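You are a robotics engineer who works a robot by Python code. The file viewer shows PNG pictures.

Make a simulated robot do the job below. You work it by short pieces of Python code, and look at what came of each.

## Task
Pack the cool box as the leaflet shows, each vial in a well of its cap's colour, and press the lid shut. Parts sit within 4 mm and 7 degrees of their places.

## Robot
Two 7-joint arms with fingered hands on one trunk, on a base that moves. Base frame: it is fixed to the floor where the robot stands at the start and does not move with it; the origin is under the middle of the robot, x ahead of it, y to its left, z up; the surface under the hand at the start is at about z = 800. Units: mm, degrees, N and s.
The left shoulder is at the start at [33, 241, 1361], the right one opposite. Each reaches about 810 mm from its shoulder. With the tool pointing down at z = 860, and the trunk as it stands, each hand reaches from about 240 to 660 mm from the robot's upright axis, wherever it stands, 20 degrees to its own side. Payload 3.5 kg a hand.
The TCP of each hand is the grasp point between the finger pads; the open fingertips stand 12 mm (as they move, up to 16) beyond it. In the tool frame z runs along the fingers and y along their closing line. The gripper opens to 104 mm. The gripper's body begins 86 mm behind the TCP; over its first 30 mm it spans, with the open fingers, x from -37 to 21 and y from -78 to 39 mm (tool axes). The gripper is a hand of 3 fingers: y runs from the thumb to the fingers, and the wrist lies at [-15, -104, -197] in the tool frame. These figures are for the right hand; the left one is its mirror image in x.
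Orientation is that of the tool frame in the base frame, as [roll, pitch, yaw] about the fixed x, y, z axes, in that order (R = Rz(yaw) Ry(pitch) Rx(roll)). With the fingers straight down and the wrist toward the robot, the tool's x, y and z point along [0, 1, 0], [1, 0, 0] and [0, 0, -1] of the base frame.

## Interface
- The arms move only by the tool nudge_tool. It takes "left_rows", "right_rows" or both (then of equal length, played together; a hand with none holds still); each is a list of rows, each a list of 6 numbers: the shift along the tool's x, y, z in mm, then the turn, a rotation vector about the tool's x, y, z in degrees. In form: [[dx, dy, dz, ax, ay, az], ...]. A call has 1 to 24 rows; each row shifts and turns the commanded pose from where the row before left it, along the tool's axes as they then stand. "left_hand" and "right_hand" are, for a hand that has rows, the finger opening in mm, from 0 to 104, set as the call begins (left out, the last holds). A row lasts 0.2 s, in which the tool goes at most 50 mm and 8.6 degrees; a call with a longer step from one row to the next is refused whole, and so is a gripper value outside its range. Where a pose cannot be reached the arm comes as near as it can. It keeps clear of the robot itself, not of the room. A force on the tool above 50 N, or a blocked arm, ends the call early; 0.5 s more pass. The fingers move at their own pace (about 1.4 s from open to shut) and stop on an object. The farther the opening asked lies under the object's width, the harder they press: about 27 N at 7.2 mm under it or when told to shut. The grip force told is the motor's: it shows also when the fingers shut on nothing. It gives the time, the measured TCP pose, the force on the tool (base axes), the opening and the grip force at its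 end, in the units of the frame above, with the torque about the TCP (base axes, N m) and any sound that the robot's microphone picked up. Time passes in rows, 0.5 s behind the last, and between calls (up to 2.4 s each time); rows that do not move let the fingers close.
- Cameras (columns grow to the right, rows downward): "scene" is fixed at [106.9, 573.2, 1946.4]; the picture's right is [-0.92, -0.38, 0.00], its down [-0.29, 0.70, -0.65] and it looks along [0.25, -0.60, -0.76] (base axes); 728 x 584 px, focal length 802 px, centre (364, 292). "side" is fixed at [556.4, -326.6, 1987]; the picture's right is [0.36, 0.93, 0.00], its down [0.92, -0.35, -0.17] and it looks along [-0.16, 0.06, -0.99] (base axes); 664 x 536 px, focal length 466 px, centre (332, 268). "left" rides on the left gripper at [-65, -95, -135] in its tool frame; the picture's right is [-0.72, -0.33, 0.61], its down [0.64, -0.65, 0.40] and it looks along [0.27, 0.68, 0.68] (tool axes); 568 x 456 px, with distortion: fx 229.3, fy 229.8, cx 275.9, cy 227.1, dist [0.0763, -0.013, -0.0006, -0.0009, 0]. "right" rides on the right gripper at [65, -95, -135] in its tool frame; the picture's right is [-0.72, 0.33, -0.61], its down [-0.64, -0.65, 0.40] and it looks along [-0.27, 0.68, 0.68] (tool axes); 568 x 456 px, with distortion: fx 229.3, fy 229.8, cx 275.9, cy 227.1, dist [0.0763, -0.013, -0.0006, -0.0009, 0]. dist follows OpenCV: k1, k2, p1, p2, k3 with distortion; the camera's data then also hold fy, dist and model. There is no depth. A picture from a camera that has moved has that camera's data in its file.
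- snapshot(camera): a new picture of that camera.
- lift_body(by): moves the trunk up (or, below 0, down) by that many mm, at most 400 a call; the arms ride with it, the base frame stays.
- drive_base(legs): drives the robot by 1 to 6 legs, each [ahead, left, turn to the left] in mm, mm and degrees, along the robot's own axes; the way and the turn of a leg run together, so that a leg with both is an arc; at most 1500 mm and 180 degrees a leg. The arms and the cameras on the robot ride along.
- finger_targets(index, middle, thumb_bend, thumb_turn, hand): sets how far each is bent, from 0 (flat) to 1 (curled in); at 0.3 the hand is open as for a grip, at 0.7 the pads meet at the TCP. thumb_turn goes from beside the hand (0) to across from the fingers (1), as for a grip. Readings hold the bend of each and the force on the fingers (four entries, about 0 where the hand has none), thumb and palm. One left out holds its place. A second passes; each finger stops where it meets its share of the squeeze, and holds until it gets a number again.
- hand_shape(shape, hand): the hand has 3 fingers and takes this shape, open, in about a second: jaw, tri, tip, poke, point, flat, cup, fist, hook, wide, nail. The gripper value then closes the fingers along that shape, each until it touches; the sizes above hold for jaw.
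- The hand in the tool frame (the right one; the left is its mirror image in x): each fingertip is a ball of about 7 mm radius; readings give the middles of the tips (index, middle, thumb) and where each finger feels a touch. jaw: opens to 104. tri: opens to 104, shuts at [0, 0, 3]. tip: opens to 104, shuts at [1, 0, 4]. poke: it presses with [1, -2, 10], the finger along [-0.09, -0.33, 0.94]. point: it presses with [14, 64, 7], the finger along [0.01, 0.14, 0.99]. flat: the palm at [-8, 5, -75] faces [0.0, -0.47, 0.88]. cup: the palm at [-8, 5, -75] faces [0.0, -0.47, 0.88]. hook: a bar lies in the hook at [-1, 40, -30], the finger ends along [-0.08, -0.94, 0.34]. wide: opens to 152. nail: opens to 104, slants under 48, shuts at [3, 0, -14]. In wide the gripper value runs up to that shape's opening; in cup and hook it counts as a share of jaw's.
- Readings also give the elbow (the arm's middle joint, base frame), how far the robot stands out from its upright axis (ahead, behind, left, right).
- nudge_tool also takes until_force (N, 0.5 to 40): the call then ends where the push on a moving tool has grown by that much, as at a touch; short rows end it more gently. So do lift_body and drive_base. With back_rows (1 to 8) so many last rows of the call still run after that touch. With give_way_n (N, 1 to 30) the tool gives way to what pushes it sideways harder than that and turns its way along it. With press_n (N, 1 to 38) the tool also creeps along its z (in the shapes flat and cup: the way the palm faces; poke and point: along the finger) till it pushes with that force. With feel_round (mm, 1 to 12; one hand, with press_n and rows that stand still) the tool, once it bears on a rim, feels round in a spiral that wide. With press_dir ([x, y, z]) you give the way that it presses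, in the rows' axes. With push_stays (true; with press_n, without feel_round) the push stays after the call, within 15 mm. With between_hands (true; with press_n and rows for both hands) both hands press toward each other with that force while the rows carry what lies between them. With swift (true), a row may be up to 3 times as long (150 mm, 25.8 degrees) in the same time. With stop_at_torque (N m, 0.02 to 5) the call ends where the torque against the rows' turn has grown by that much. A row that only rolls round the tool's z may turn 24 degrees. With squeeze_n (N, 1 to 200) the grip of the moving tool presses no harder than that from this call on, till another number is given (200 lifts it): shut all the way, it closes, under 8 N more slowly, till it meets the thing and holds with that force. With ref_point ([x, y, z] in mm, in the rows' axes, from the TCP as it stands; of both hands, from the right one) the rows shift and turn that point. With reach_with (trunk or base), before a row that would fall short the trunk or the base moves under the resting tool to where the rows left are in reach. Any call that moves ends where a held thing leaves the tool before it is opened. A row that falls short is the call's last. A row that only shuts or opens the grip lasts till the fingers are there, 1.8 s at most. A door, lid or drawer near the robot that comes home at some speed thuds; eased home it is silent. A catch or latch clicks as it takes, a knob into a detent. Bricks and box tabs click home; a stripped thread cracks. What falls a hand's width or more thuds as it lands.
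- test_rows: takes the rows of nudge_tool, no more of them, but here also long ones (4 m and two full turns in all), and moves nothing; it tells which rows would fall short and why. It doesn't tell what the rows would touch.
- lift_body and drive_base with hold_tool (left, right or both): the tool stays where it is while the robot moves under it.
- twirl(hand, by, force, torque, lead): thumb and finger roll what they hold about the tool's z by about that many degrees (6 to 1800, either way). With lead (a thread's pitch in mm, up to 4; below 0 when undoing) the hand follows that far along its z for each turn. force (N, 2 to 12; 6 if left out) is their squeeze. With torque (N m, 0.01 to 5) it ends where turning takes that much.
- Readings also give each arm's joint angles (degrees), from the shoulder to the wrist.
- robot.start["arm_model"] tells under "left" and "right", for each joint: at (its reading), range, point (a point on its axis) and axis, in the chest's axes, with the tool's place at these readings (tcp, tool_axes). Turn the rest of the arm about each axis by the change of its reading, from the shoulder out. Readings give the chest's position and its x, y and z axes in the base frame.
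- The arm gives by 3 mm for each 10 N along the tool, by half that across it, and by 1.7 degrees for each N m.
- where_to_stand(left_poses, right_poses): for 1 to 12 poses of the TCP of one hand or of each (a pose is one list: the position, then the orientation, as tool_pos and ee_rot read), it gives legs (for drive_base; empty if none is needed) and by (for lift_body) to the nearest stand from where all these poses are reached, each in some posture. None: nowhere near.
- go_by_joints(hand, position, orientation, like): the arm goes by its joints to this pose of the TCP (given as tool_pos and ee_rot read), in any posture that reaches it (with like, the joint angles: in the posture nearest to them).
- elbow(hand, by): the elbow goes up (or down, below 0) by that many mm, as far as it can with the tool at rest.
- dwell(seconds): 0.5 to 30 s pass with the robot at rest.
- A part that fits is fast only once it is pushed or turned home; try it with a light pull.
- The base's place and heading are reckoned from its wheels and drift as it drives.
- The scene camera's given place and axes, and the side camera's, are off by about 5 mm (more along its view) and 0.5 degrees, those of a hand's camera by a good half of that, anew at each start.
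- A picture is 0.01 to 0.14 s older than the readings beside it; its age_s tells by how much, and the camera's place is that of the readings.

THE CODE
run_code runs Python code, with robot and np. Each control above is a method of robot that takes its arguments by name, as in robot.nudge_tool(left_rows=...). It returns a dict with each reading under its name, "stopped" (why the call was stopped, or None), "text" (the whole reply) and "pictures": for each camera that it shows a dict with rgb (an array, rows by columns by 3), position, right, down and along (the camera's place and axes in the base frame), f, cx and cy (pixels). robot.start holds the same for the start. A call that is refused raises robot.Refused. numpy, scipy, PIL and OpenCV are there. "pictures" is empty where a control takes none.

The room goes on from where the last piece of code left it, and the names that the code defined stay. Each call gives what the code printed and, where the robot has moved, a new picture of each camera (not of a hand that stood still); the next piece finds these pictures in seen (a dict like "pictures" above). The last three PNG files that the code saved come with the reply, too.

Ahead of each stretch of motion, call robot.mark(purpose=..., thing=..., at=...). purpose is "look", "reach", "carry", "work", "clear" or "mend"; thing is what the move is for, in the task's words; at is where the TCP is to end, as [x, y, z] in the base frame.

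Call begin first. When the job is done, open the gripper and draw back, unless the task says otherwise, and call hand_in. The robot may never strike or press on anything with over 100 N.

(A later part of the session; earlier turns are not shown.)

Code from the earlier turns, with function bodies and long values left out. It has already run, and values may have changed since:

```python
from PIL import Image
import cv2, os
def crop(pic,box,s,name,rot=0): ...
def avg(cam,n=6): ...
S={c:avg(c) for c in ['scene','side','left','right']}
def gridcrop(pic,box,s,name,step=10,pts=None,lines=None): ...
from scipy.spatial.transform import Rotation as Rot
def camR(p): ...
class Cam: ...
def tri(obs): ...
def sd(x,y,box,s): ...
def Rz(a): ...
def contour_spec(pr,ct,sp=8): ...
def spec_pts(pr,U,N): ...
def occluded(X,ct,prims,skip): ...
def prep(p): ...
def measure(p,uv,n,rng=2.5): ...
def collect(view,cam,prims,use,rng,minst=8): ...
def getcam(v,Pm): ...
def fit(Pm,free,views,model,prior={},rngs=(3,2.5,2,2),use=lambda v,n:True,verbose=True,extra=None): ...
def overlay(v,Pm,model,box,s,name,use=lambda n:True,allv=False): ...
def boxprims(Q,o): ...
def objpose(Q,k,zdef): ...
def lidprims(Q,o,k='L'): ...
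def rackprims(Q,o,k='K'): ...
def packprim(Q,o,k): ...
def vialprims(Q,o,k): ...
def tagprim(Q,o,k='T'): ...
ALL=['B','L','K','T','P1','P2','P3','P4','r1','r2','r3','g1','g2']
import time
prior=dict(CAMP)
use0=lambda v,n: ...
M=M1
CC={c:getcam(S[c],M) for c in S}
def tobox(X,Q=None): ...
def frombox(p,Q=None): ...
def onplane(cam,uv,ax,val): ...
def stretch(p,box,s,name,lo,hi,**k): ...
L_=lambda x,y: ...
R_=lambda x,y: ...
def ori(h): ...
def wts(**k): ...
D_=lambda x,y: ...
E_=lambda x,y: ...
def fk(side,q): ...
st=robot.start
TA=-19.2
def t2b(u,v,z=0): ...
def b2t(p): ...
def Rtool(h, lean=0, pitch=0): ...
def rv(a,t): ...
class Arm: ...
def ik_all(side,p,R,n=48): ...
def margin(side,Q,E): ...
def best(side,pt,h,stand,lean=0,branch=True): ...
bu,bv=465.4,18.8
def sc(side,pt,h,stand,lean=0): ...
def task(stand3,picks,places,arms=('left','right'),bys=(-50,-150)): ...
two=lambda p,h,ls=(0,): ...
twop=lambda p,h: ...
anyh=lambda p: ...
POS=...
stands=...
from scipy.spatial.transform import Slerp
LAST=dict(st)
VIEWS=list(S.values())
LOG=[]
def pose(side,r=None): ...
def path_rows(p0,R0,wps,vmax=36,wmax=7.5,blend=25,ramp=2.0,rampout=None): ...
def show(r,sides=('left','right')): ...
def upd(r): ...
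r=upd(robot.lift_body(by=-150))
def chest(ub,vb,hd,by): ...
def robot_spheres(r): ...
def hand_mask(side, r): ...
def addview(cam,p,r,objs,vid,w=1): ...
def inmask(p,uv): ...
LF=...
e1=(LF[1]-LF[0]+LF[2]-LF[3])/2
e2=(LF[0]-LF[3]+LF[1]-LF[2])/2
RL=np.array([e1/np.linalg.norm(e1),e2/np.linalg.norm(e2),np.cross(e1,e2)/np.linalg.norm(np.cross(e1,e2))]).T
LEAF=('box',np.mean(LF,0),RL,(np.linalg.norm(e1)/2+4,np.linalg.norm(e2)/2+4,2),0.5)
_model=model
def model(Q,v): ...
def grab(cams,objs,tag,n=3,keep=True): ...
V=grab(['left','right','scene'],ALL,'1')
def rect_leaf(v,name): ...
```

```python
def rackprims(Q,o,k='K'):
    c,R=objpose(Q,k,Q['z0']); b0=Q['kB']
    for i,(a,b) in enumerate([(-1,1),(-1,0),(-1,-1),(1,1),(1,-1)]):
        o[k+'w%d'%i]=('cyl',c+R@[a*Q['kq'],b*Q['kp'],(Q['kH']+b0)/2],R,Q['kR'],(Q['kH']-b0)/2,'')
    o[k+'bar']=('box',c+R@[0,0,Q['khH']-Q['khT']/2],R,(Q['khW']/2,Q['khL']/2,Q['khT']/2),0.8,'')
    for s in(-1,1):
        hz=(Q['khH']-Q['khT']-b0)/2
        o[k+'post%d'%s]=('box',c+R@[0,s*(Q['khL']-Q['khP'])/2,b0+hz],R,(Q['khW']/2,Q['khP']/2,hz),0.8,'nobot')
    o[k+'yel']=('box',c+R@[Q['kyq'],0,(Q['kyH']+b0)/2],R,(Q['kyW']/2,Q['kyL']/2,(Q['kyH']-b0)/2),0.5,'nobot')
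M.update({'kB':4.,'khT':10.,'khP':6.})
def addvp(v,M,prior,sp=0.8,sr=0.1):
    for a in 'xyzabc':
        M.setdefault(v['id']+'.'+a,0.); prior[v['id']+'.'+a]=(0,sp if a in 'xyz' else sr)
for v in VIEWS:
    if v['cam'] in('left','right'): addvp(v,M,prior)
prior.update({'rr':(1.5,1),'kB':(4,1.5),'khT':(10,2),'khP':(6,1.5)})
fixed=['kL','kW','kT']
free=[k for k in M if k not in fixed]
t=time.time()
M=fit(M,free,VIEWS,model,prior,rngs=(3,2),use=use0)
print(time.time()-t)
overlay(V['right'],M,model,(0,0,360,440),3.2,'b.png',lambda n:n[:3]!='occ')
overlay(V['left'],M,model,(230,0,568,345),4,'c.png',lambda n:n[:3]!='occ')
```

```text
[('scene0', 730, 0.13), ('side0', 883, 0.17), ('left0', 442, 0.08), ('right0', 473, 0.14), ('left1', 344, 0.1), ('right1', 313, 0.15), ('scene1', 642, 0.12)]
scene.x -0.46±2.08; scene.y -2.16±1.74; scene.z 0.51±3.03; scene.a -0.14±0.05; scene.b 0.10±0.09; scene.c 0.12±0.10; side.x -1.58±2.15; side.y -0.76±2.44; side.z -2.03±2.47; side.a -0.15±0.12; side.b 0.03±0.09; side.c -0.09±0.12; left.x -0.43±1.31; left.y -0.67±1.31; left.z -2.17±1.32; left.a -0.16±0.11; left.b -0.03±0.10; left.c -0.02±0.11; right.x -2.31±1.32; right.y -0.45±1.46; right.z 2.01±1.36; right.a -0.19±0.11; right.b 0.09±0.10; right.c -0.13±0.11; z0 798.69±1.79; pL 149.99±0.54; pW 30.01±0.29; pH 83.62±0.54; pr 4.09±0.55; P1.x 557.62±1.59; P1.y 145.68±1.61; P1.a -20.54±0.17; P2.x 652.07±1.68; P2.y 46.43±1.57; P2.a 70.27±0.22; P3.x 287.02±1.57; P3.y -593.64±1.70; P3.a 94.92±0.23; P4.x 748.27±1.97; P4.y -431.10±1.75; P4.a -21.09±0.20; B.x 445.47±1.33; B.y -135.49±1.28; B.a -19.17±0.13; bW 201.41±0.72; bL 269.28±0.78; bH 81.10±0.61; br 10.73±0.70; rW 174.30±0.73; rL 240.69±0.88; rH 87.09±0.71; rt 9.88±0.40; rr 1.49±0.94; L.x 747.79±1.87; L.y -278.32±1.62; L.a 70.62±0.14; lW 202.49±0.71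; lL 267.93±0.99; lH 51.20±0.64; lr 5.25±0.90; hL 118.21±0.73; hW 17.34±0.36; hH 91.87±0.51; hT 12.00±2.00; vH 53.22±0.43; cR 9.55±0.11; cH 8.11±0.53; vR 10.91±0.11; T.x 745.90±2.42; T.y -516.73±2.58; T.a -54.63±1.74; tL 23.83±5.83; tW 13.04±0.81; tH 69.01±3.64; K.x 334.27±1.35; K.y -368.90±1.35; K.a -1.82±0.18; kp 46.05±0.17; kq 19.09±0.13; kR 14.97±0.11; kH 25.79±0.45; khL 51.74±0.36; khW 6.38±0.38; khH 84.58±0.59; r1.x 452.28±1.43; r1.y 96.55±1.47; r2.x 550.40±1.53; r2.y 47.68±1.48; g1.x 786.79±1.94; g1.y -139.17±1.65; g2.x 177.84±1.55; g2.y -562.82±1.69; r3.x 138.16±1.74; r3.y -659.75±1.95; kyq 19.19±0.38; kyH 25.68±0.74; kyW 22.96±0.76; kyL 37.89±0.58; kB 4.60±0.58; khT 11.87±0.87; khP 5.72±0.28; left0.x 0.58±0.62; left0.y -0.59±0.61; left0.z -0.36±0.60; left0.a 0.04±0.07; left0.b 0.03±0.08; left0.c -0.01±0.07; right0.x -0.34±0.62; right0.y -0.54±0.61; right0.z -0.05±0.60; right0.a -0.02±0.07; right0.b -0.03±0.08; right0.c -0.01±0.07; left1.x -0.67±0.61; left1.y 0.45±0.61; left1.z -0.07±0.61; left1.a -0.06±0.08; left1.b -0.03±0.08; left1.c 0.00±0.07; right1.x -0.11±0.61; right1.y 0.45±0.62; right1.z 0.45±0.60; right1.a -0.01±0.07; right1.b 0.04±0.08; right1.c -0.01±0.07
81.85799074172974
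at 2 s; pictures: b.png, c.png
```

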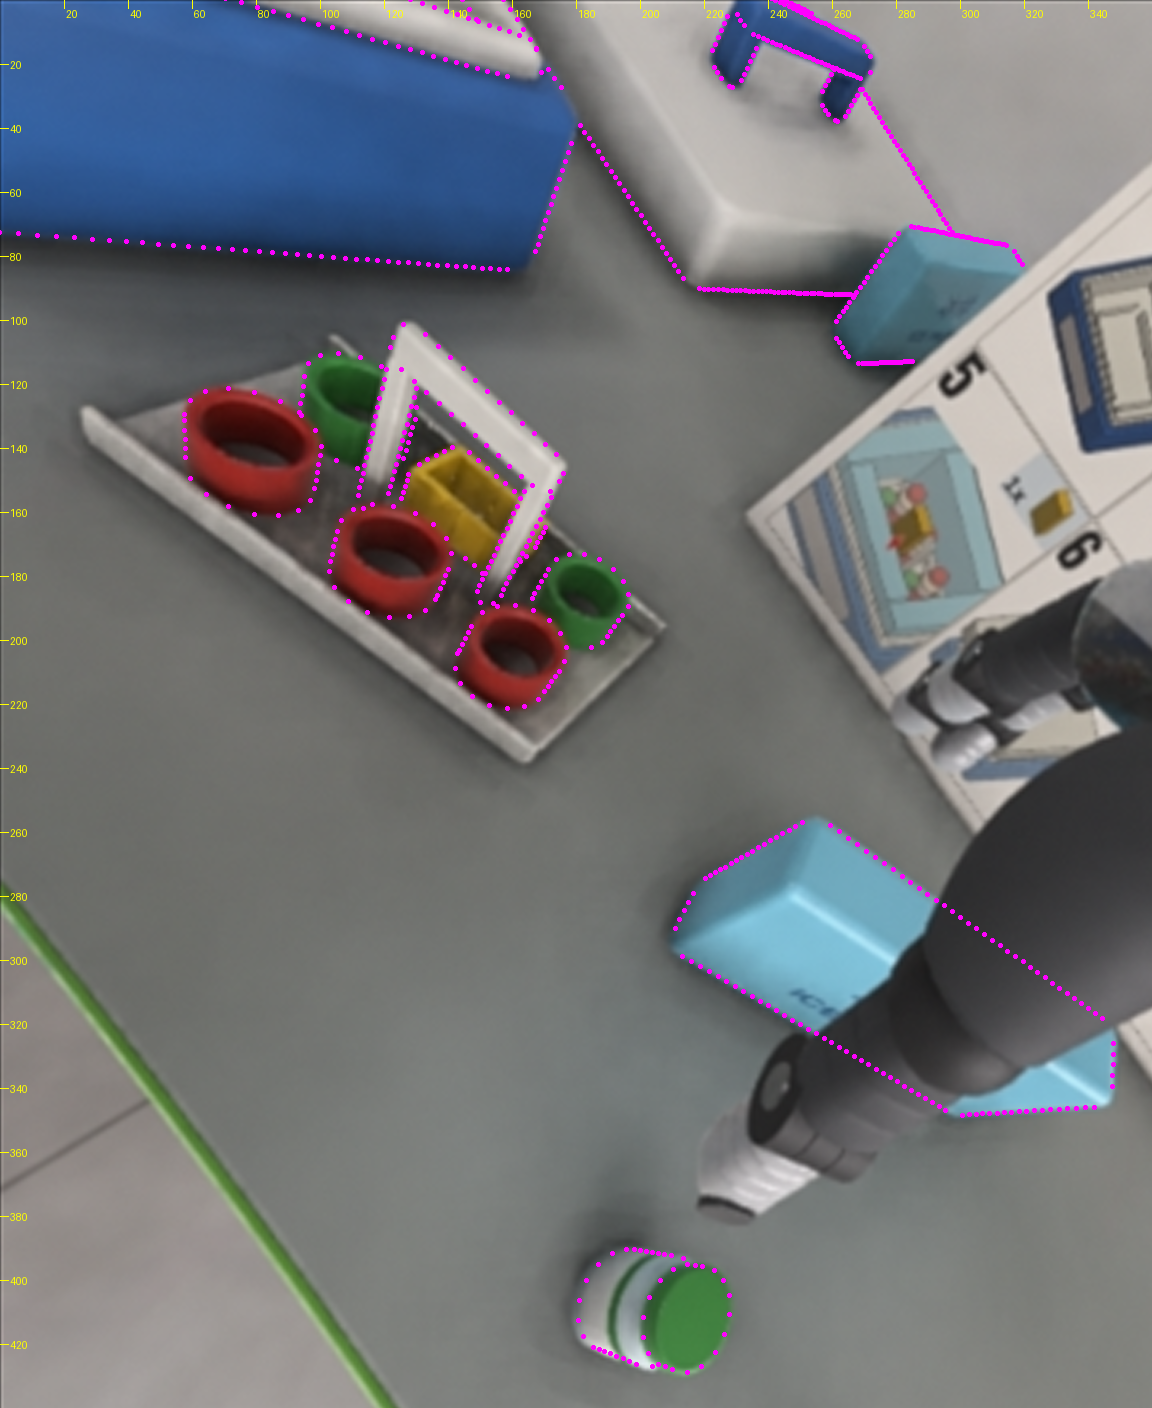

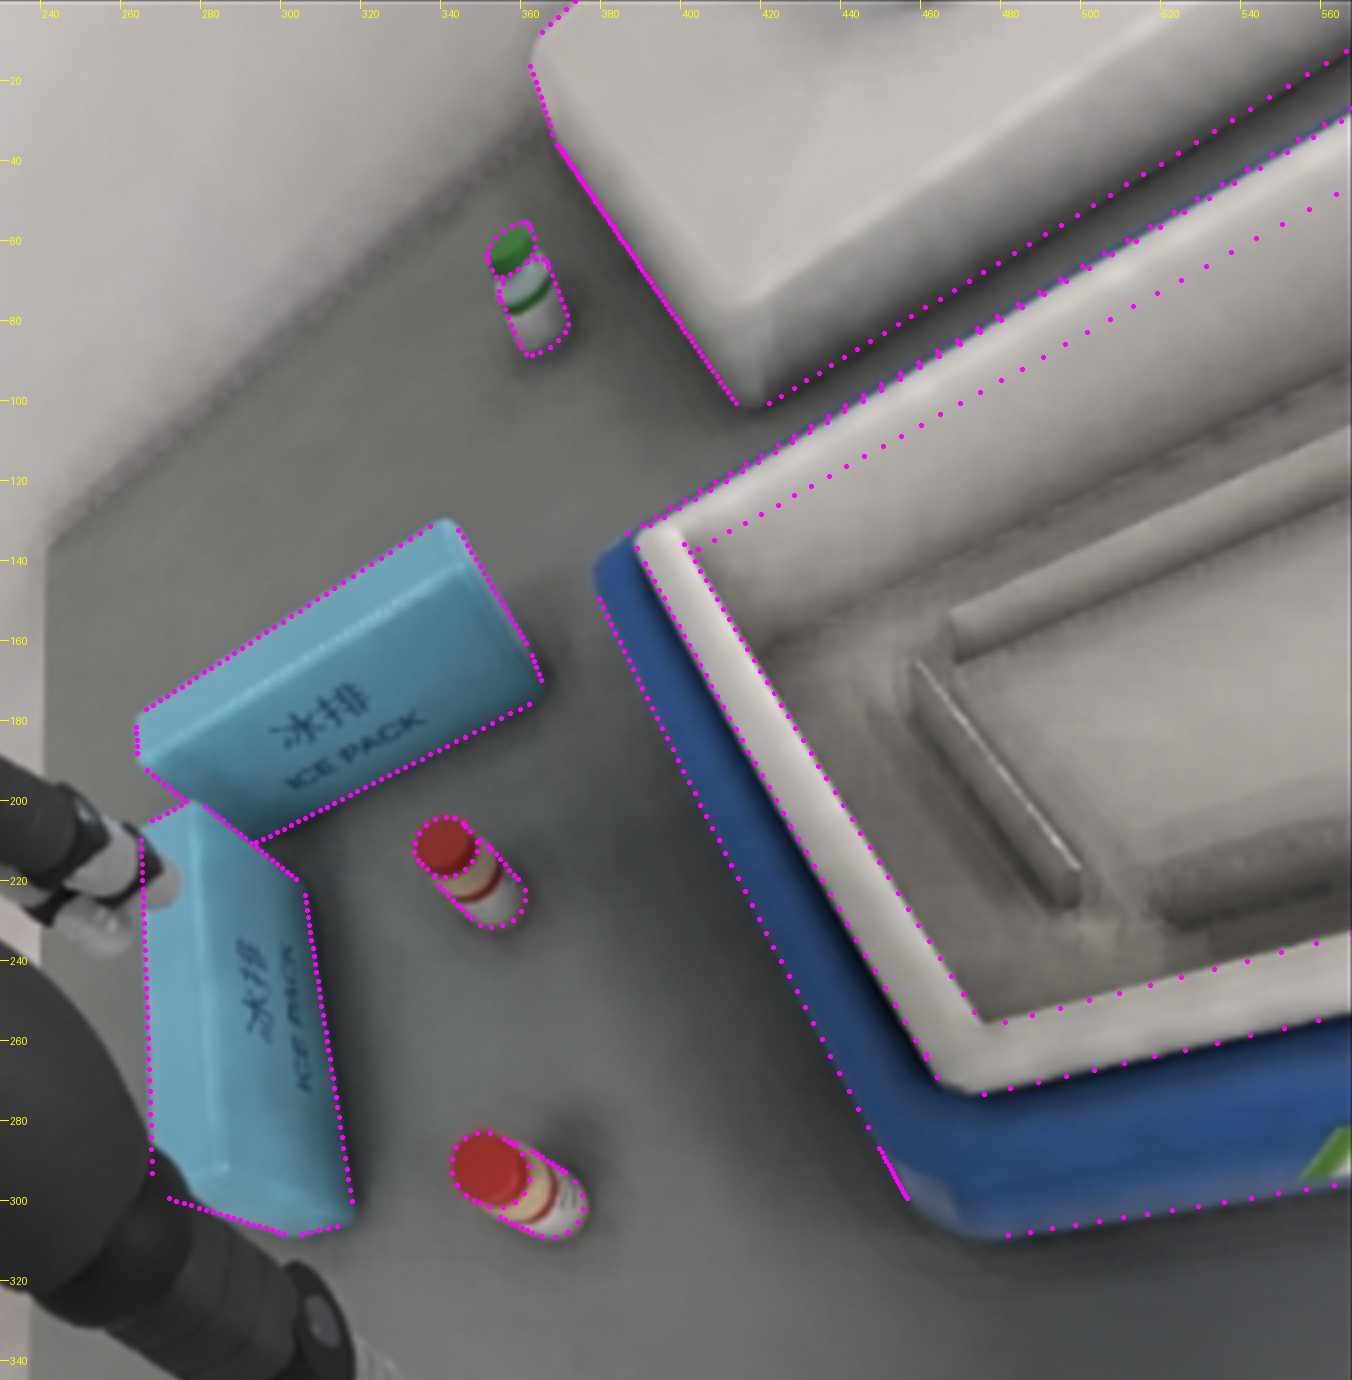

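```python
def fit(Pm,free,views,model,prior={},rngs=(3,2),use=lambda v,n:n[:3]!='occ',verbose=True,extra=None,iters=6):
    Pm=dict(Pm); free=list(free); nf=len(free)
    for rng in rngs:
        obs=[(v,collect(v,getcam(v,Pm),model(Pm,v),lambda n:use(v,n),rng)) for v in views]; obs=[(v,ob) for v,ob in obs if ob]
        for it in range(iters if rng==rngs[-1] else 3):
            if it<2 or it==iters-1:
                Js=[]; cache={}
                for v,ob in obs:
                    key=(tuple(v.get('objs',ALL)),v['id'] if v.get('held') else None)
                    if key not in cache:
                        b=model(Pm,v); ch=[]
                        for k in free:
                            if k.split('.')[0][:4] in('left','righ','scen','side') and not v.get('held'): ch.append({}); continue
                            Q=dict(Pm); Q[k]+=0.01; m=model(Q,v)
                            ch.append({n:m[n] for n in m if n[:3]!='occ' and not(np.array_equal(m[n][1],b[n][1]) and np.array_equal(m[n][2],b[n][2]) and m[n][3]==b[n][3] and m[n][4]==b[n][4])})
                        cache[key]=(b,ch)
                    b,ch=cache[key]; cam=getcam(v,Pm)
                    Xs=[spec_pts(b[o[0]],o[1],o[2]) for o in ob]; X=np.concatenate(Xs); nn=np.concatenate([o[4] for o in ob]); u0=cam.proj(X)
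                    G=np.stack([((cam.proj(X+0.01*e)-u0)*nn).sum(1)/0.01 for e in np.eye(3)],1); ix=np.cumsum([0]+[len(x) for x in Xs])
                    J=np.zeros((len(X),nf))
                    for j,k in enumerate(free):
                        if k.split('.')[0] in(v['cam'],v['id'],v.get('frame')):
                            Q=dict(Pm);Q[k]+=0.01; J[:,j]=((getcam(v,Q).proj(X)-u0)*nn).sum(1)/0.01
                        for i,o in enumerate(ob):
                            if o[0] in ch[j]: J[ix[i]:ix[i+1],j]+=((spec_pts(ch[j][o[0]],o[1],o[2])-Xs[i])*G[ix[i]:ix[i+1]]).sum(1)/0.01
                    Js.append(J)
            A=np.eye(nf)/30**2; g=np.zeros(nf); lab=[]
            for (v,ob),J in zip(obs,Js):
                pr=model(Pm,v); X=np.concatenate([spec_pts(pr[o[0]],o[1],o[2]) for o in ob])
                e=((getcam(v,Pm).proj(X)-np.concatenate([o[3] for o in ob]))*np.concatenate([o[4] for o in ob])).sum(1)
                sc_=max(0.4,1.5*np.median(abs(e))) if it>0 or rng!=rngs[0] else 1.5
                w=(np.concatenate([o[5] for o in ob])*1.5*v.get('w',1))**2/(1+(e/sc_)**2)
                A+=J.T@(J*w[:,None]); g+=J.T@(w*e); lab.append((v['id'],len(e),round(float(np.median(abs(e))),2)))
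            for j,k in enumerate(free):
                if k in prior: A[j,j]+=1/prior[k][1]**2; g[j]+=(Pm[k]-prior[k][0])/prior[k][1]**2
            if extra:
                e=extra(Pm); J=np.zeros((len(e),nf))
                for j,k in enumerate(free):
                    Q=dict(Pm);Q[k]+=0.01; J[:,j]=(extra(Q)-e)/0.01
                A+=J.T@J; g+=J.T@e
            dx=-np.linalg.solve(A,g)
            for k,d in zip(free,dx): Pm[k]+=d
    sig=np.sqrt(np.diag(np.linalg.inv(A))); global SIG; SIG=dict(zip(free,sig))
    if verbose:
        print(lab); print('; '.join('%s %.2f±%.2f'%(k,Pm[k],s) for k,s in zip(free,sig) if verbose is True or verbose(k)))
    return Pm
M.update({'T.x':750.5,'T.y':-521.3,'T.a':-50.8,'tL':30.,'tW':14.,'tH':61.}); prior.update({'tL':(30,1.5),'tH':(61,1.5)})
CMD={s:pose(s) for s in('left','right')}
CMD['right']=(np.array([253.2,-519.,933.5]),Rtool(0.05)); CMD['left']=(np.array([444.8,105.2,974.]),Rtool(0))
def go(side,wps,hand=None,test=True,cmd=None,tail=0,**k):
    pk={a:k.pop(a) for a in('vmax','wmax','blend','ramp','rampout') if a in k}
    p0,R0=cmd or CMD[side]
    rows,Pn,Rn=path_rows(p0,R0,wps,**pk); rows=rows+[[0.]*6]*tail
    chunks=[rows] if len(rows)<=24 else [rows[:len(rows)//2],rows[len(rows)//2:]]
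    if len(rows)>24: print('rows',len(rows))
    if test and len(rows)<=24:
        tx=robot.test_rows(**{side+'_rows':rows})['text']
        if test=='only': print(len(rows),tx); return
        if 'short' in tx and 'no row' not in tx.lower() and 'none' not in tx.lower(): print('TEST:',tx); return
    for ch in chunks:
        a={side+'_rows':ch}; a.update(k)
        if hand is not None: a[side+'_hand']=hand
        r=upd(robot.nudge_tool(**a))
        if r['stopped']: break
    CMD[side]=(Pn[-1],Rn[-1]) if not r['stopped'] and 'press_n' not in k else pose(side,r)
    show(r,[side]); p,R=pose(side,r); print('   err',(p-Pn[-1]).round(1),Rot.from_matrix(R@Rn[-1].T).as_rotvec(degrees=True).round(2),'rows',len(rows),'t',r['clock'])
    return r
Rg=Rtool(M['P3.a']-90); pg=np.array([M['P3.x'],M['P3.y'],884])+Rg@[1.5,0,0]
wp=[(pg+[0,0,40],Rg),(pg,Rg)]
go('right',wp,test='only')
```

```text
6 every row is in reach
right fingertips at the last pose, as now bent (base frame): [[343.0, -581.0, 880.0], [346.0, -598.0, 879.0], [227.0, -597.0, 881.0]]
at 2 s; pictures: scene, side
```

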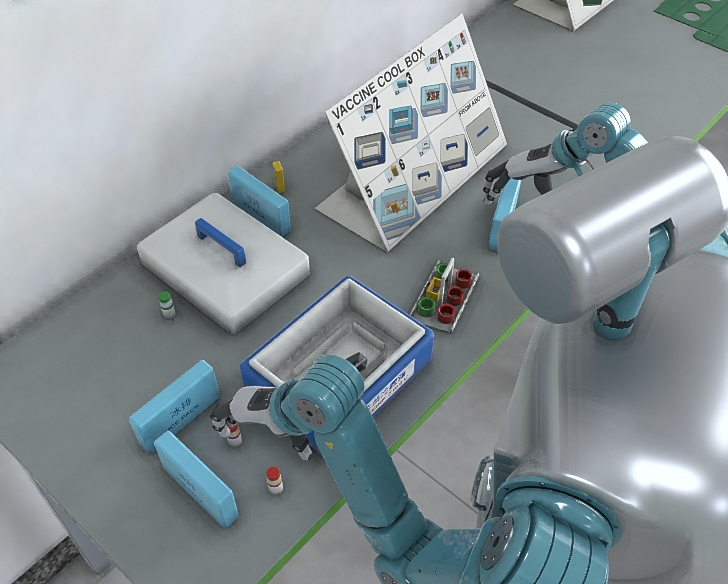

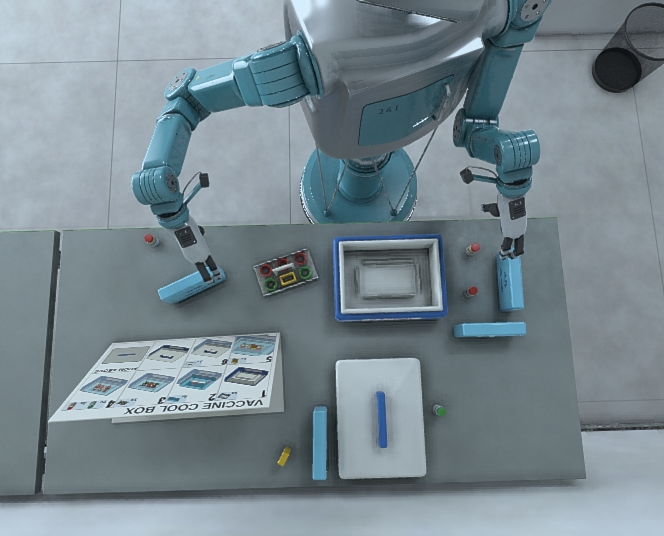

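```python
def go(side,wps,hand=None,test=True,cmd=None,tail=0,**k):
    pk={a:k.pop(a) for a in('vmax','wmax','blend','ramp','rampout') if a in k}
    p0,R0=cmd or CMD[side]
    rows,Pn,Rn=path_rows(p0,R0,wps,**pk); rows=rows+[[0.]*6]*tail
    chunks=[rows] if len(rows)<=24 else [rows[:len(rows)//2],rows[len(rows)//2:]]
    if test:
        tr=rows
        if len(rows)>24:
            ii=np.unique(np.linspace(0,len(Pn)-1,24).round().astype(int)); tr=[];p,R=p0,R0
            for a,b in zip(Pn[ii],Rn[ii]):
                tr.append([float(x) for x in np.concatenate([R.T@(a-p),Rot.from_matrix(R.T@b).as_rotvec(degrees=True)])]); p,R=a,b
        tx=robot.test_rows(**{side+'_rows':tr})['text']
        if test=='only': print(len(rows),tx); return
        if 'every row is in reach' not in tx: raise RuntimeError('TEST: '+tx)
    for ch in chunks:
        a={side+'_rows':ch}; a.update(k)
        if hand is not None: a[side+'_hand']=hand
        r=upd(robot.nudge_tool(**a))
        if r['stopped']: break
    CMD[side]=(Pn[-1],Rn[-1]) if not r['stopped'] and 'press_n' not in k else pose(side,r)
    show(r,[side]); p,R=pose(side,r); print('   err',(p-Pn[-1]).round(1),Rot.from_matrix(R@Rn[-1].T).as_rotvec(degrees=True).round(2),'rows',len(rows),'t',r['clock'])
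    return r
pg[2]=881
robot.mark(purpose='reach',thing='ice pack',at=pg.round().tolist())
r=go('right',[(pg+[0,0,42],Rg),(pg,Rg)],hand=52,vmax=28,blend=18)
V=grab(['right'],ALL,'2'); addvp(V['right'],M,prior)
tp,tR=pose('right'); tips=tp+np.array(LAST['right_fingertips'])@tR.T
overlay(V['right'],M,model,(0,0,420,440),3,'a.png',lambda n:n[:3]!='occ')
gridcrop(V['right'],(200,190,340,350),8,'b.png',pts=getcam(V['right'],M).proj(tips))
```

```text
right pos [285.3, -592.9, 880.0] rot [179.8, 0.0, 94.9] F [-1.1, -0.1, -0.1] T [0.02, 0.0, -0.03] w 51.9 gf 0.1
   tips [[5.5, 32.9, 4.3], [-11.5, 33.1, 3.6], [-0.2, -34.3, 3.2]] ff [0.0, 0.0, 0.1, 0.0, 0.0, 0.1] q [-25.9, 40.7, 56.1, 100.2, 73.5, -75.0, -36.3]
  | right joints allow a turn about the tool's z of: [110.0, -150.0]
   err [-1.6 -0.8 -1. ] [ 0.02 -0.2  -0.02] rows 7 t 4.2
at 4 s; pictures: scene, right, side, a.png, b.png
```

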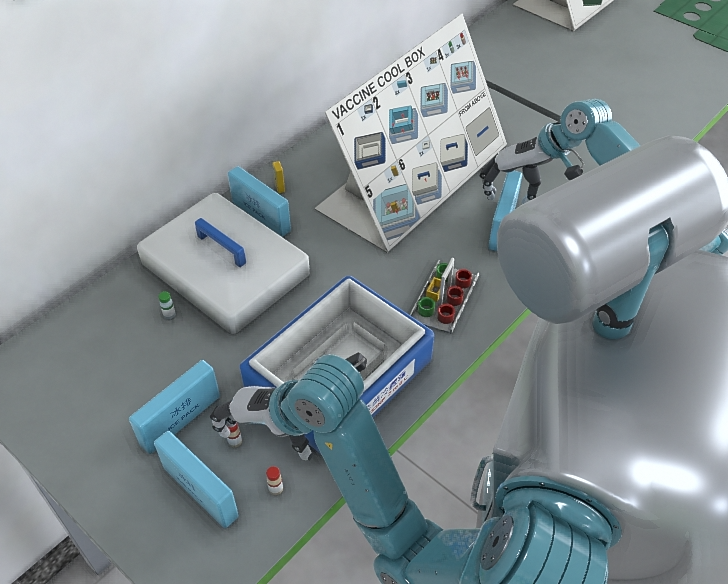

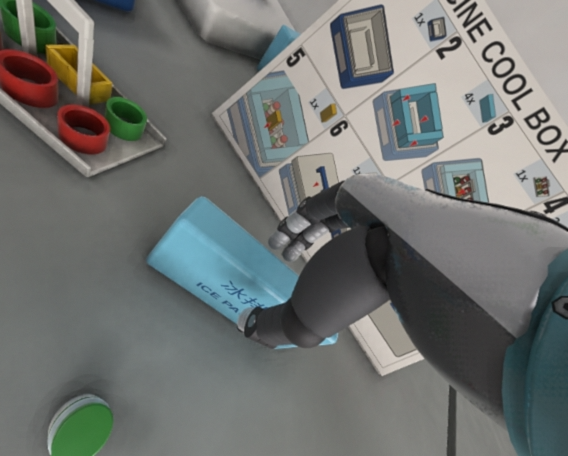

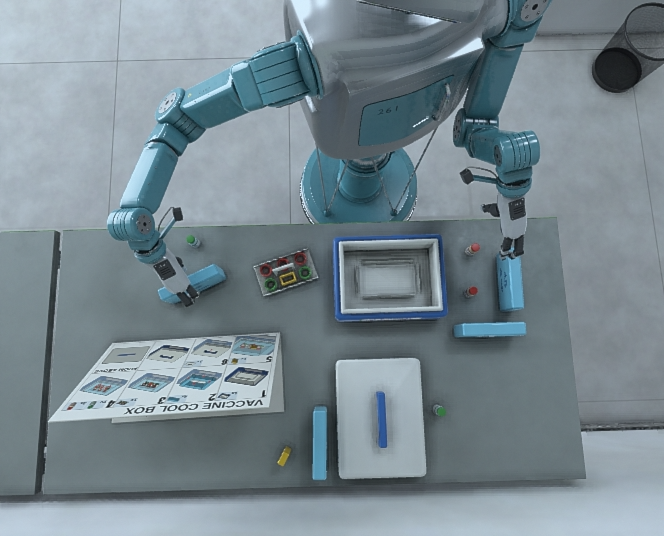

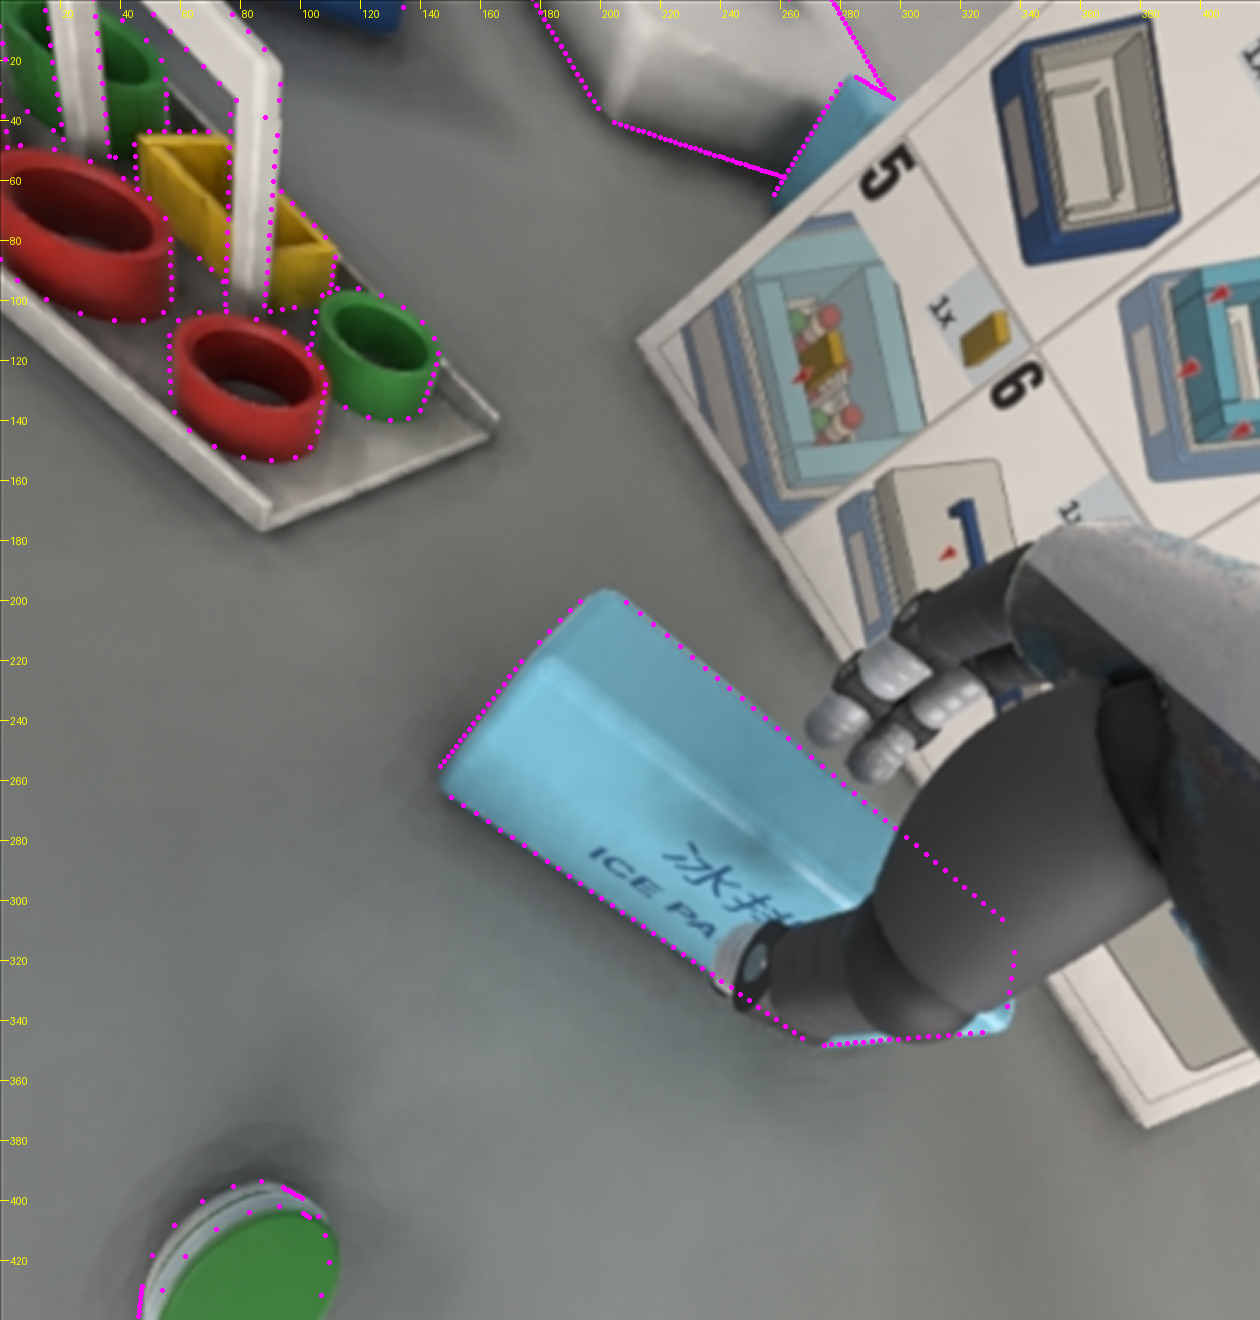

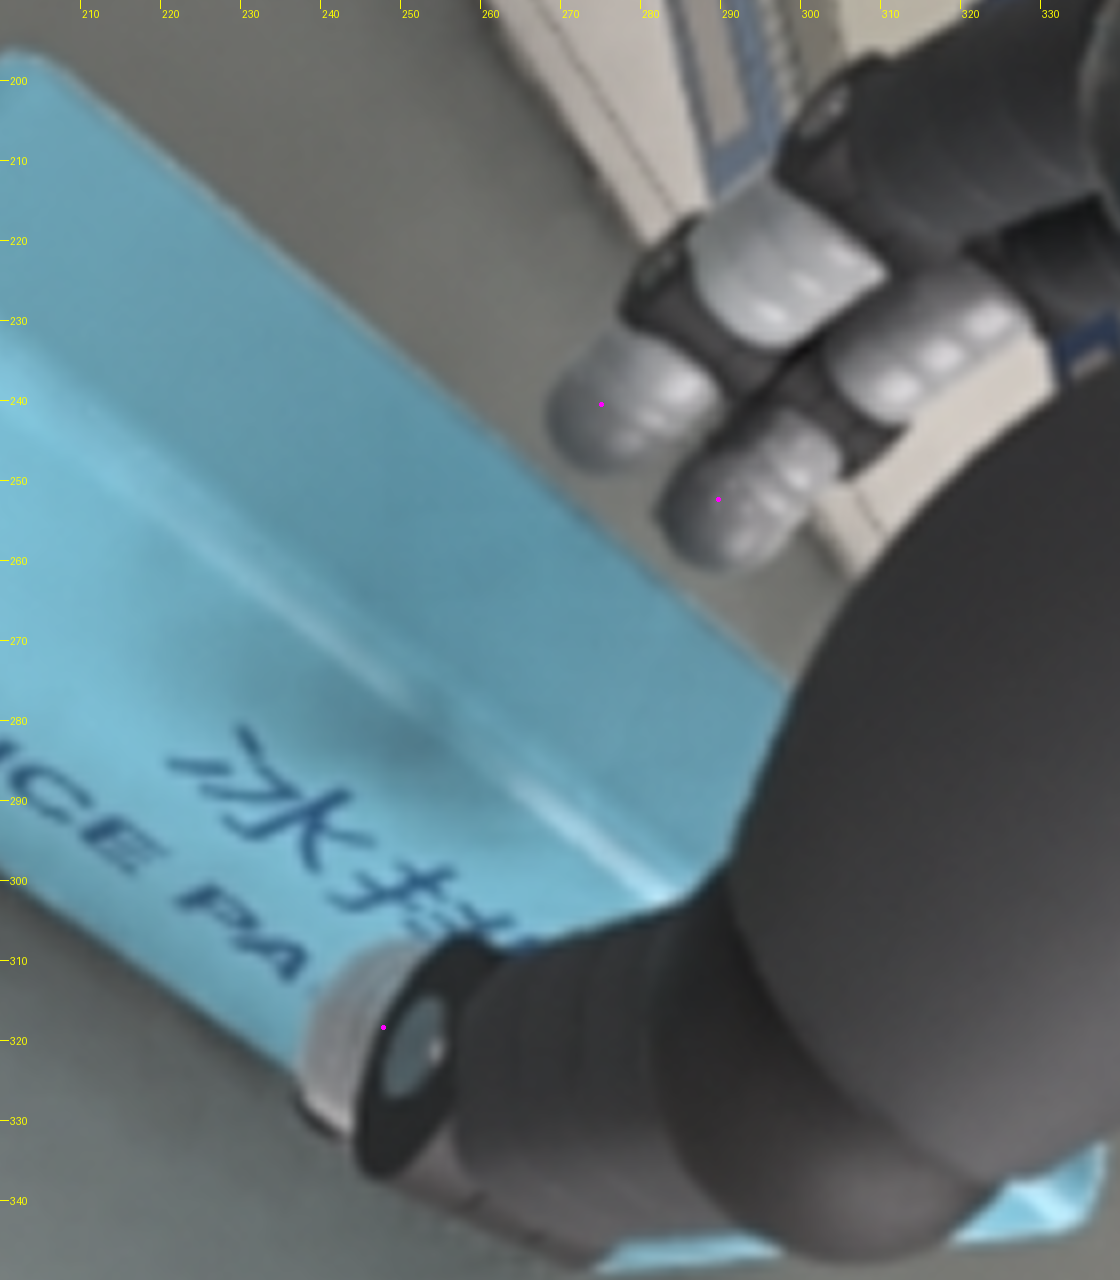

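```python
TIPOBS=[(V['right'],0,(275.5,241.4)),(V['right'],1,(289.3,253.4)),(S['left'],1,(150+583/5.5,160+397/5.5))]
S['left']['r']=st; S['right']['r']=st
def toolcam(v,Q):
    # camera in the tool frame: nominal mount + mount correction
    sg=1 if v['cam']=='right' else -1
    p=dict(v); p['position']=np.array([65.*sg,-95,-135]); R=Rot.from_rotvec(np.radians([-38.85,47.95*sg,134.45*sg])).as_matrix()
    p['right'],p['down'],p['along']=R.T
    return Cam(p,np.array([Q[v['cam']+'.'+a] for a in 'xyzabc']))
def extra(Q):
    return np.concatenate([(toolcam(v,Q).proj(np.array(v['r'][v['cam']+'_fingertips'][i]))-uv)/0.9 for v,i,uv in TIPOBS])
def esttool(v,Q):
    # tool pose from the fitted camera pose
    c=getcam(v,Q); t=toolcam(v,Q); R=c.R@t.R.T; return c.t-R@t.t,R
print(extra(M).round(1))
free=[k for k in M if k not in fixed]
t=time.time()
M=fit(M,free,VIEWS,model,prior,rngs=(2.5,2),extra=extra,verbose=lambda k:k[:4] in('left','righ') or k in('z0','pH','P3.x','P3.y','P3.a','B.x','B.y','rH'))
print(time.time()-t,extra(M).round(1))
for v in VIEWS:
    if v['cam'] in('left','right'):
        p,R=esttool(v,M); p2,R2=pose(v['cam'],v['r']); print(v['id'],p.round(1),(p-p2).round(1),Rot.from_matrix(R@R2.T).as_rotvec(degrees=True).round(2))
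```

```text
[ 1.8 -2.   2.6 -2.2  0.1 -0.5]
[('scene0', 731, 0.14), ('side0', 884, 0.18), ('left0', 442, 0.09), ('right0', 496, 0.15), ('left1', 341, 0.11), ('right1', 314, 0.15), ('scene1', 643, 0.12), ('right2', 184, 0.13)]
left.x -0.55±0.78; left.y -1.45±0.69; left.z -2.62±1.23; left.a -0.18±0.10; left.b -0.06±0.10; left.c -0.09±0.09; right.x -0.93±0.59; right.y -1.52±0.57; right.z 2.57±1.29; right.a -0.11±0.08; right.b 0.09±0.09; right.c -0.16±0.09; z0 799.77±1.35; pH 83.96±0.47; P3.x 288.64±1.14; P3.y -594.00±0.92; P3.a 94.92±0.18; B.x 446.29±1.10; B.y -135.95±0.69; rH 87.17±0.67; left0.x 0.51±0.61; left0.y -0.77±0.59; left0.z -0.33±0.59; left0.a 0.03±0.07; left0.b 0.01±0.08; left0.c -0.00±0.07; right0.x -0.28±0.55; right0.y -0.25±0.53; right0.z 0.06±0.53; right0.a -0.03±0.06; right0.b -0.04±0.07; right0.c -0.02±0.07; left1.x -0.92±0.58; left1.y 0.31±0.59; left1.z -0.21±0.60; left1.a -0.05±0.07; left1.b -0.04±0.08; left1.c -0.01±0.07; right1.x -0.00±0.50; right1.y 0.58±0.50; right1.z 0.49±0.49; right1.a -0.02±0.06; right1.b 0.04±0.07; right1.c -0.05±0.07; right2.x -0.58±0.51; right2.y -0.15±0.55; right2.z -0.05±0.52; right2.a -0.00±0.07; right2.b -0.02±0.07; right2.c 0.06±0.07
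2.710608959197998 [-0.  -0.2  0.9 -0.4  0.4  0.2]
left0 [ 445.   106.  1123.8] [-1.1  0.5 -0.3] [ 0.14  0.08 -0.15]
right0 [ 253.6 -519.4 1082.9] [ 1.   0.8 -0.2] [ 0.04  0.02 -0.04]
left1 [444.8 105.7 974.9] [0.7 1.3 1.3] [ 0.05  0.1  -0.12]
right1 [ 253.5 -518.9  933. ] [-0.2 -0.8 -0.8] [-0.03 -0.02 -0.07]
right2 [ 287.4 -593.4  879.9] [ 2.1 -0.5 -0.1] [0.2  0.16 0.07]
at 4 s; pictures: none, as the robot has not moved
```

```python
CMD['right']=esttool(V['right'],M)
pg=np.array([M['P3.x'],M['P3.y'],M['z0']+84-6.0])+Rg@[1.5,0.5,0]
r=go('right',[(pg,Rg)],hand=20,tail=4)
print(r['text'])
```

```text
right pos [288.7, -591.6, 877.5] rot [179.8, 0.0, 94.9] F [0.2, 1.0, -0.4] T [0.0, -0.02, 0.01] w 24.9 gf 22.4
   tips [[5.2, 19.0, 4.0], [-11.1, 18.7, 3.4], [-0.5, -20.6, 1.8]] ff [14.8, 8.0, 0.0, 0.0, 23.3, 0.0] q [-25.6, 40.7, 55.5, 100.1, 73.1, -74.6, -36.1]
  | right joints allow a turn about the tool's z of: [270.0, -150.0]
   err [-0.3  0.9 -0.3] [ 0.02 -0.2  -0.02] rows 5 t 5.7
clock: 5.7
left_tool_pos: [446.0, 105.7, 973.9]
left_ee_rot: [179.9, 0.0, 90.0]
left_wrist_force: [-0.1, -0.1, -0.8]
left_mean force: [-0.02, 0.11, -0.04]
left_ft_torque: [0.04, -0.04, -0.01]
left_grip_width: 103.9
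left_finger_force: 0.1
left_shape: jaw
left_bend: [0.3, 0.3, 0.3, 0.97]
left_finger forces: [0.1, 0.1, 0.1, 0.1, 0.0, 0.0]
left_fingertips: [[-5.8, 57.5, 3.1], [11.4, 59.4, 4.4], [-0.1, -58.8, 1.8]]
left_joint angles: [27.4, -9.7, -21.4, 128.6, -16.4, -115.2, 11.2]
left_elbow: [193.2, 180.1, 939.2]
right_tool_pos: [288.7, -591.6, 877.5]
right_ee_rot: [179.8, 0.0, 94.9]
right_wrist_force: [0.2, 1.0, -0.4]
right_mean force: [-0.21, 0.25, -0.07]
right_ft_torque: [0.0, -0.02, 0.01]
right_grip_width: 24.9
right_finger_force: 22.4
right_shape: jaw
right_bend: [0.62, 0.61, 0.59, 1.0]
right_finger forces: [14.8, 8.0, 0.0, 0.0, 23.3, 0.0]
right_fingertips: [[5.2, 19.0, 4.0], [-11.1, 18.7, 3.4], [-0.5, -20.6, 1.8]]
right_touch: [[5.6, 15.2, 2.7], [-10.7, 14.9, 2.4], [0.1, -15.2, 1.6]]
right_joint angles: [-25.6, 40.7, 55.5, 100.1, 73.1, -74.6, -36.1]
right_elbow: [-35.1, -453.6, 1021.1]
right joints allow a turn about the tool's z of: [270.0, -150.0]
trunk travel left (down, up): [-305.0, 449.0]
robot x, y, heading: [-0.7, 5.3, 0.1]
stands out: [521.0, 240.0, 301.0, 667.0]
chest position: [43.7, 0.3, 1210.9]
chest axes: [[0.9924, 0.0, -0.123], [0.0, 1.0, 0.0], [0.123, 0.0, 0.9924]]
at 6 s; pictures: scene, right, side
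```

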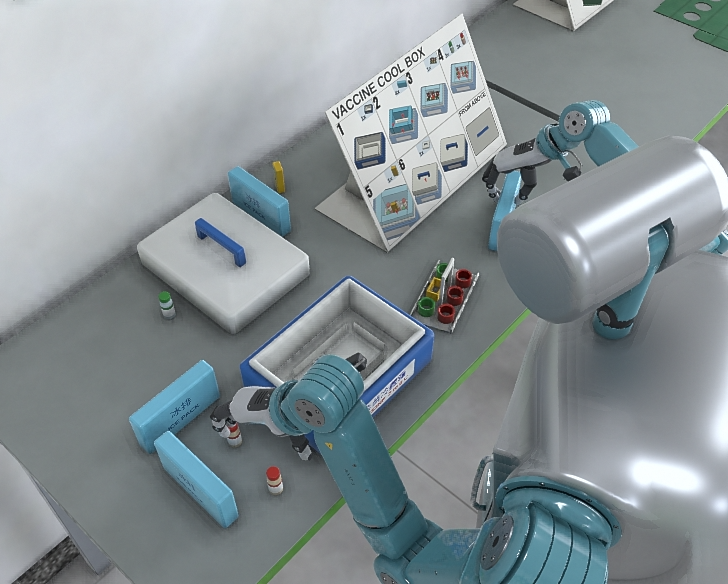

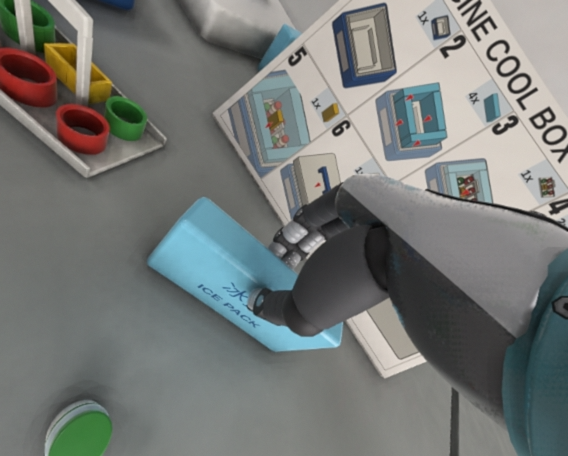

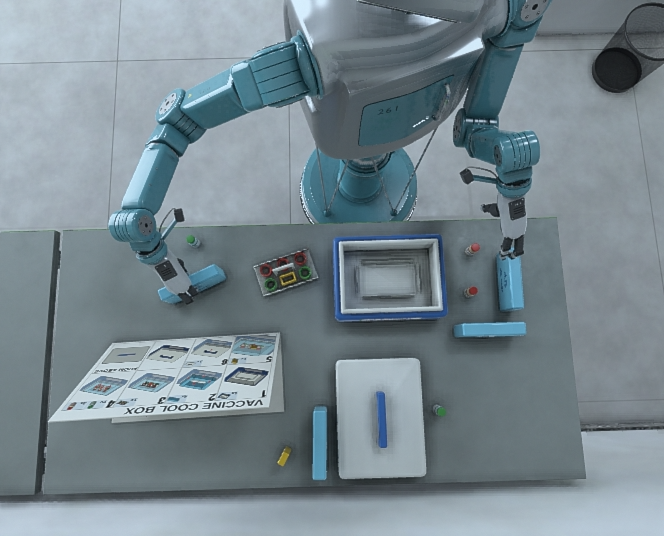

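```python
def Bp(u,v,z): return frombox([u,v,z],M)
def BR(h): return Rtool(M['B.a']+h)
p0,R0=CMD['right']
Rs=BR(90); ph=Bp(0,-91.5,981)+Rs@[1.5,0.5,0]
robot.mark(purpose='carry',thing='ice pack',at=Bp(0,-94,897).round().tolist())
r=go('right',[(p0+[0,0,60],R0),(p0+[15,40,125],Rtool(12)),(ph+[0,0,20],Rs),(ph,Rs)],vmax=36,blend=30,tail=2)
print(r['right_mean force'],r['right_touch'])
```

```text
STOPPED stopped in row 6 (right hand): the held thing left the tool; the commanded pose is now the measured one
right pos [299.3, -561.3, 983.0] rot [-179.9, 0.4, 99.7] F [0.2, -0.4, -0.1] T [0.02, 0.0, -0.03] w 19.7 gf 0.0
   tips [[5.9, 17.4, 4.0], [-10.8, 17.2, 3.7], [0.0, -17.0, 3.2]] ff [0.0, 0.1, 0.1, 0.0, 0.0, 0.0] q [-26.3, 48.7, 64.5, 110.6, 79.4, -87.0, -25.5]
  | right joints allow a turn about the tool's z of: [130.0, -160.0]
  | stopped in row 6 (right hand): the held thing left the tool; the commanded pose is now the measured one
   err [-115.8 -339.8    2. ] [ -0.39  -0.19 -61.21] rows 18 t 7.3
Traceback (most recent call last):
  File "code26", line 8, in <module>
    print(r['right_mean force'],r['right_touch'])
          ~^^^^^^^^^^^^^^^^^^^^
KeyError: 'right_mean force'
at 7 s; pictures: scene, right, side
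```

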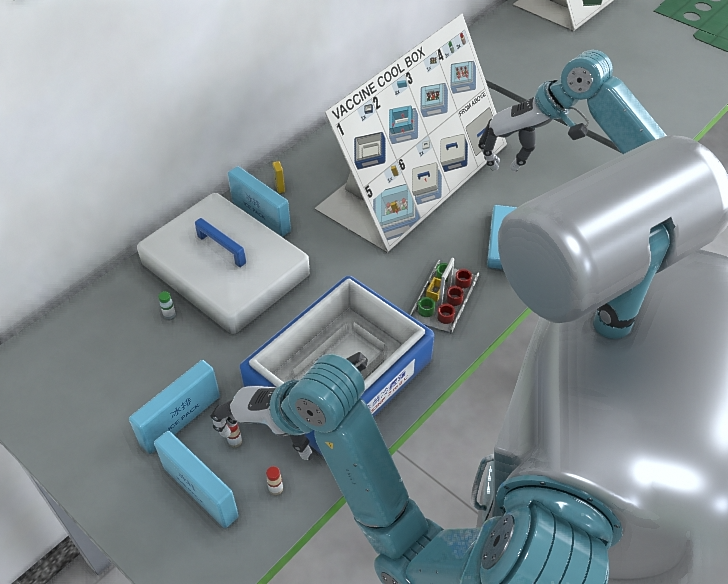

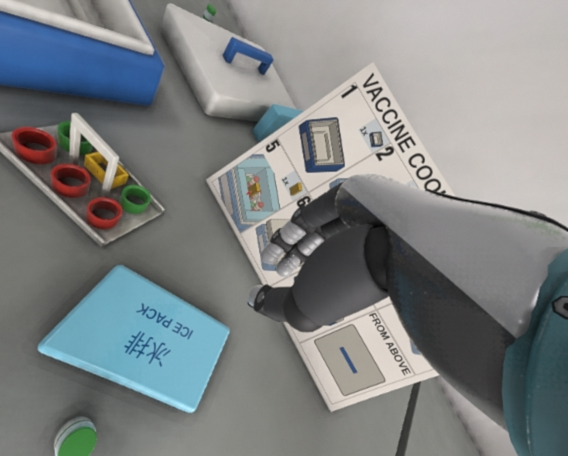

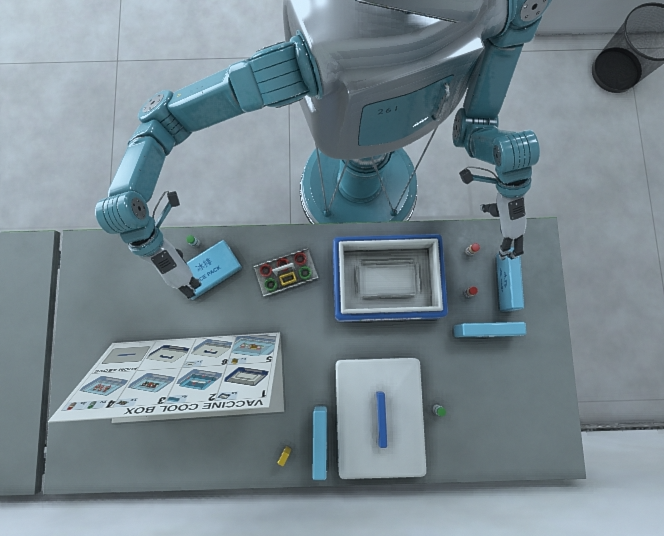

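```python
print(LOG[-1]['text'])
V=grab(['right','side','scene'],[k for k in ALL if k!='P3']+['F3'],'3',keep=False)
def flatprim(Q,o,k):
    c,R=objpose(Q,k,Q['z0']); o[k]=('box',c+R@[0,0,Q['pW']/2],R,(Q['pL']/2,Q['pH']/2,Q['pW']/2),Q['pr'])
def model(Q,v):
    o={}
    for k in v.get('objs',ALL):
        if k[0]=='B': boxprims(Q,o)
        elif k[0]=='L': lidprims(Q,o,k)
        elif k[0]=='K': rackprims(Q,o,k)
        elif k[0]=='T': tagprim(Q,o,k)
        elif k[0]=='P': packprim(Q,o,k)
        elif k[0]=='F': flatprim(Q,o,k)
        else: vialprims(Q,o,k)
    o['occleaf']=LEAF
    return o
addvp(V['right'],M,prior)
c=getcam(V['right'],M); X=c.atz(np.array([[120,265],[37,349],[193,412],[231,330]],float),M['z0']+27); print(X.round(),X.mean(0))
M.update({'F3.x':X[:,0].mean(),'F3.y':X[:,1].mean(),'F3.a':float(np.degrees(np.arctan2(*(X[0]+X[1]-X[2]-X[3])[[1,0]])))})
M=fit(M,['F3.x','F3.y','F3.a']+['right3.'+a for a in 'xyzabc'],list(V.values()),model,prior,rngs=(4,3,2))
overlay(V['right'],M,model,(0,0,360,456),3,'a.png',lambda n:n[:3]!='occ')
overlay(V['side'],M,model,(130,210,330,320),7,'b.png',lambda n:n[:3]!='occ')
print(b2t([M['F3.x'],M['F3.y'],0]),M['F3.a']-TA)
```

```text
clock: 7.3
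left_tool_pos: [444.4, 103.8, 974.9]
left_ee_rot: [179.9, -0.1, 90.0]
left_wrist_force: [0.5, -0.1, 0.1]
left_ft_torque: [0.03, -0.01, -0.05]
left_grip_width: 103.9
left_finger_force: 0.0
left_shape: jaw
left_bend: [0.3, 0.3, 0.3, 0.97]
left_finger forces: [0.0, 0.0, 0.1, 0.0, 0.1, 0.0]
left_fingertips: [[-5.8, 57.5, 3.1], [11.4, 59.4, 4.4], [-0.1, -58.8, 1.8]]
left_joint angles: [27.4, -9.7, -21.4, 128.6, -16.4, -115.2, 11.2]
left_elbow: [193.2, 180.1, 939.2]
right_tool_pos: [299.3, -561.3, 983.0]
right_ee_rot: [-179.9, 0.4, 99.7]
right_wrist_force: [0.2, -0.4, -0.1]
right_ft_torque: [0.02, 0.0, -0.03]
right_grip_width: 19.7
right_finger_force: 0.0
right_shape: jaw
right_bend: [0.62, 0.62, 0.62, 1.0]
right_finger forces: [0.0, 0.1, 0.1, 0.0, 0.0, 0.0]
right_fingertips: [[5.9, 17.4, 4.0], [-10.8, 17.2, 3.7], [0.0, -17.0, 3.2]]
right_joint angles: [-26.3, 48.7, 64.5, 110.6, 79.4, -87.0, -25.5]
right_elbow: [-23.4, -483.3, 1048.9]
right joints allow a turn about the tool's z of: [130.0, -160.0]
trunk travel left (down, up): [-306.0, 449.0]
robot x, y, heading: [-0.7, 5.2, 0.1]
stands out: [521.0, 240.0, 301.0, 640.0]
chest position: [45.0, -0.8, 1210.9]
chest axes: [[0.9924, 0.0, -0.1227], [0.0001, 1.0, 0.0005], [0.1227, -0.0005, 0.9924]]
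stopped in row 6 (right hand): the held thing left the tool; the commanded pose is now the measured one
[[ 284. -474.  827.]
 [ 203. -492.  827.]
 [ 235. -634.  827.]
 [ 316. -619.  827.]] [ 259.54255566 -554.76283326  826.77362178]
[('right3', 427, 0.16), ('side3', 835, 0.2), ('scene3', 646, 0.12)]
F3.x 259.74±0.18; F3.y -553.36±0.22; F3.a 102.52±0.19; right3.x -0.50±0.29; right3.y -0.04±0.28; right3.z 0.57±0.23; right3.a 0.03±0.03; right3.b -0.04±0.05; right3.c 0.03±0.04
[ 427.27324142 -437.164414      0.        ] 121.72046532345904
at 7 s; pictures: a.png, b.png
```

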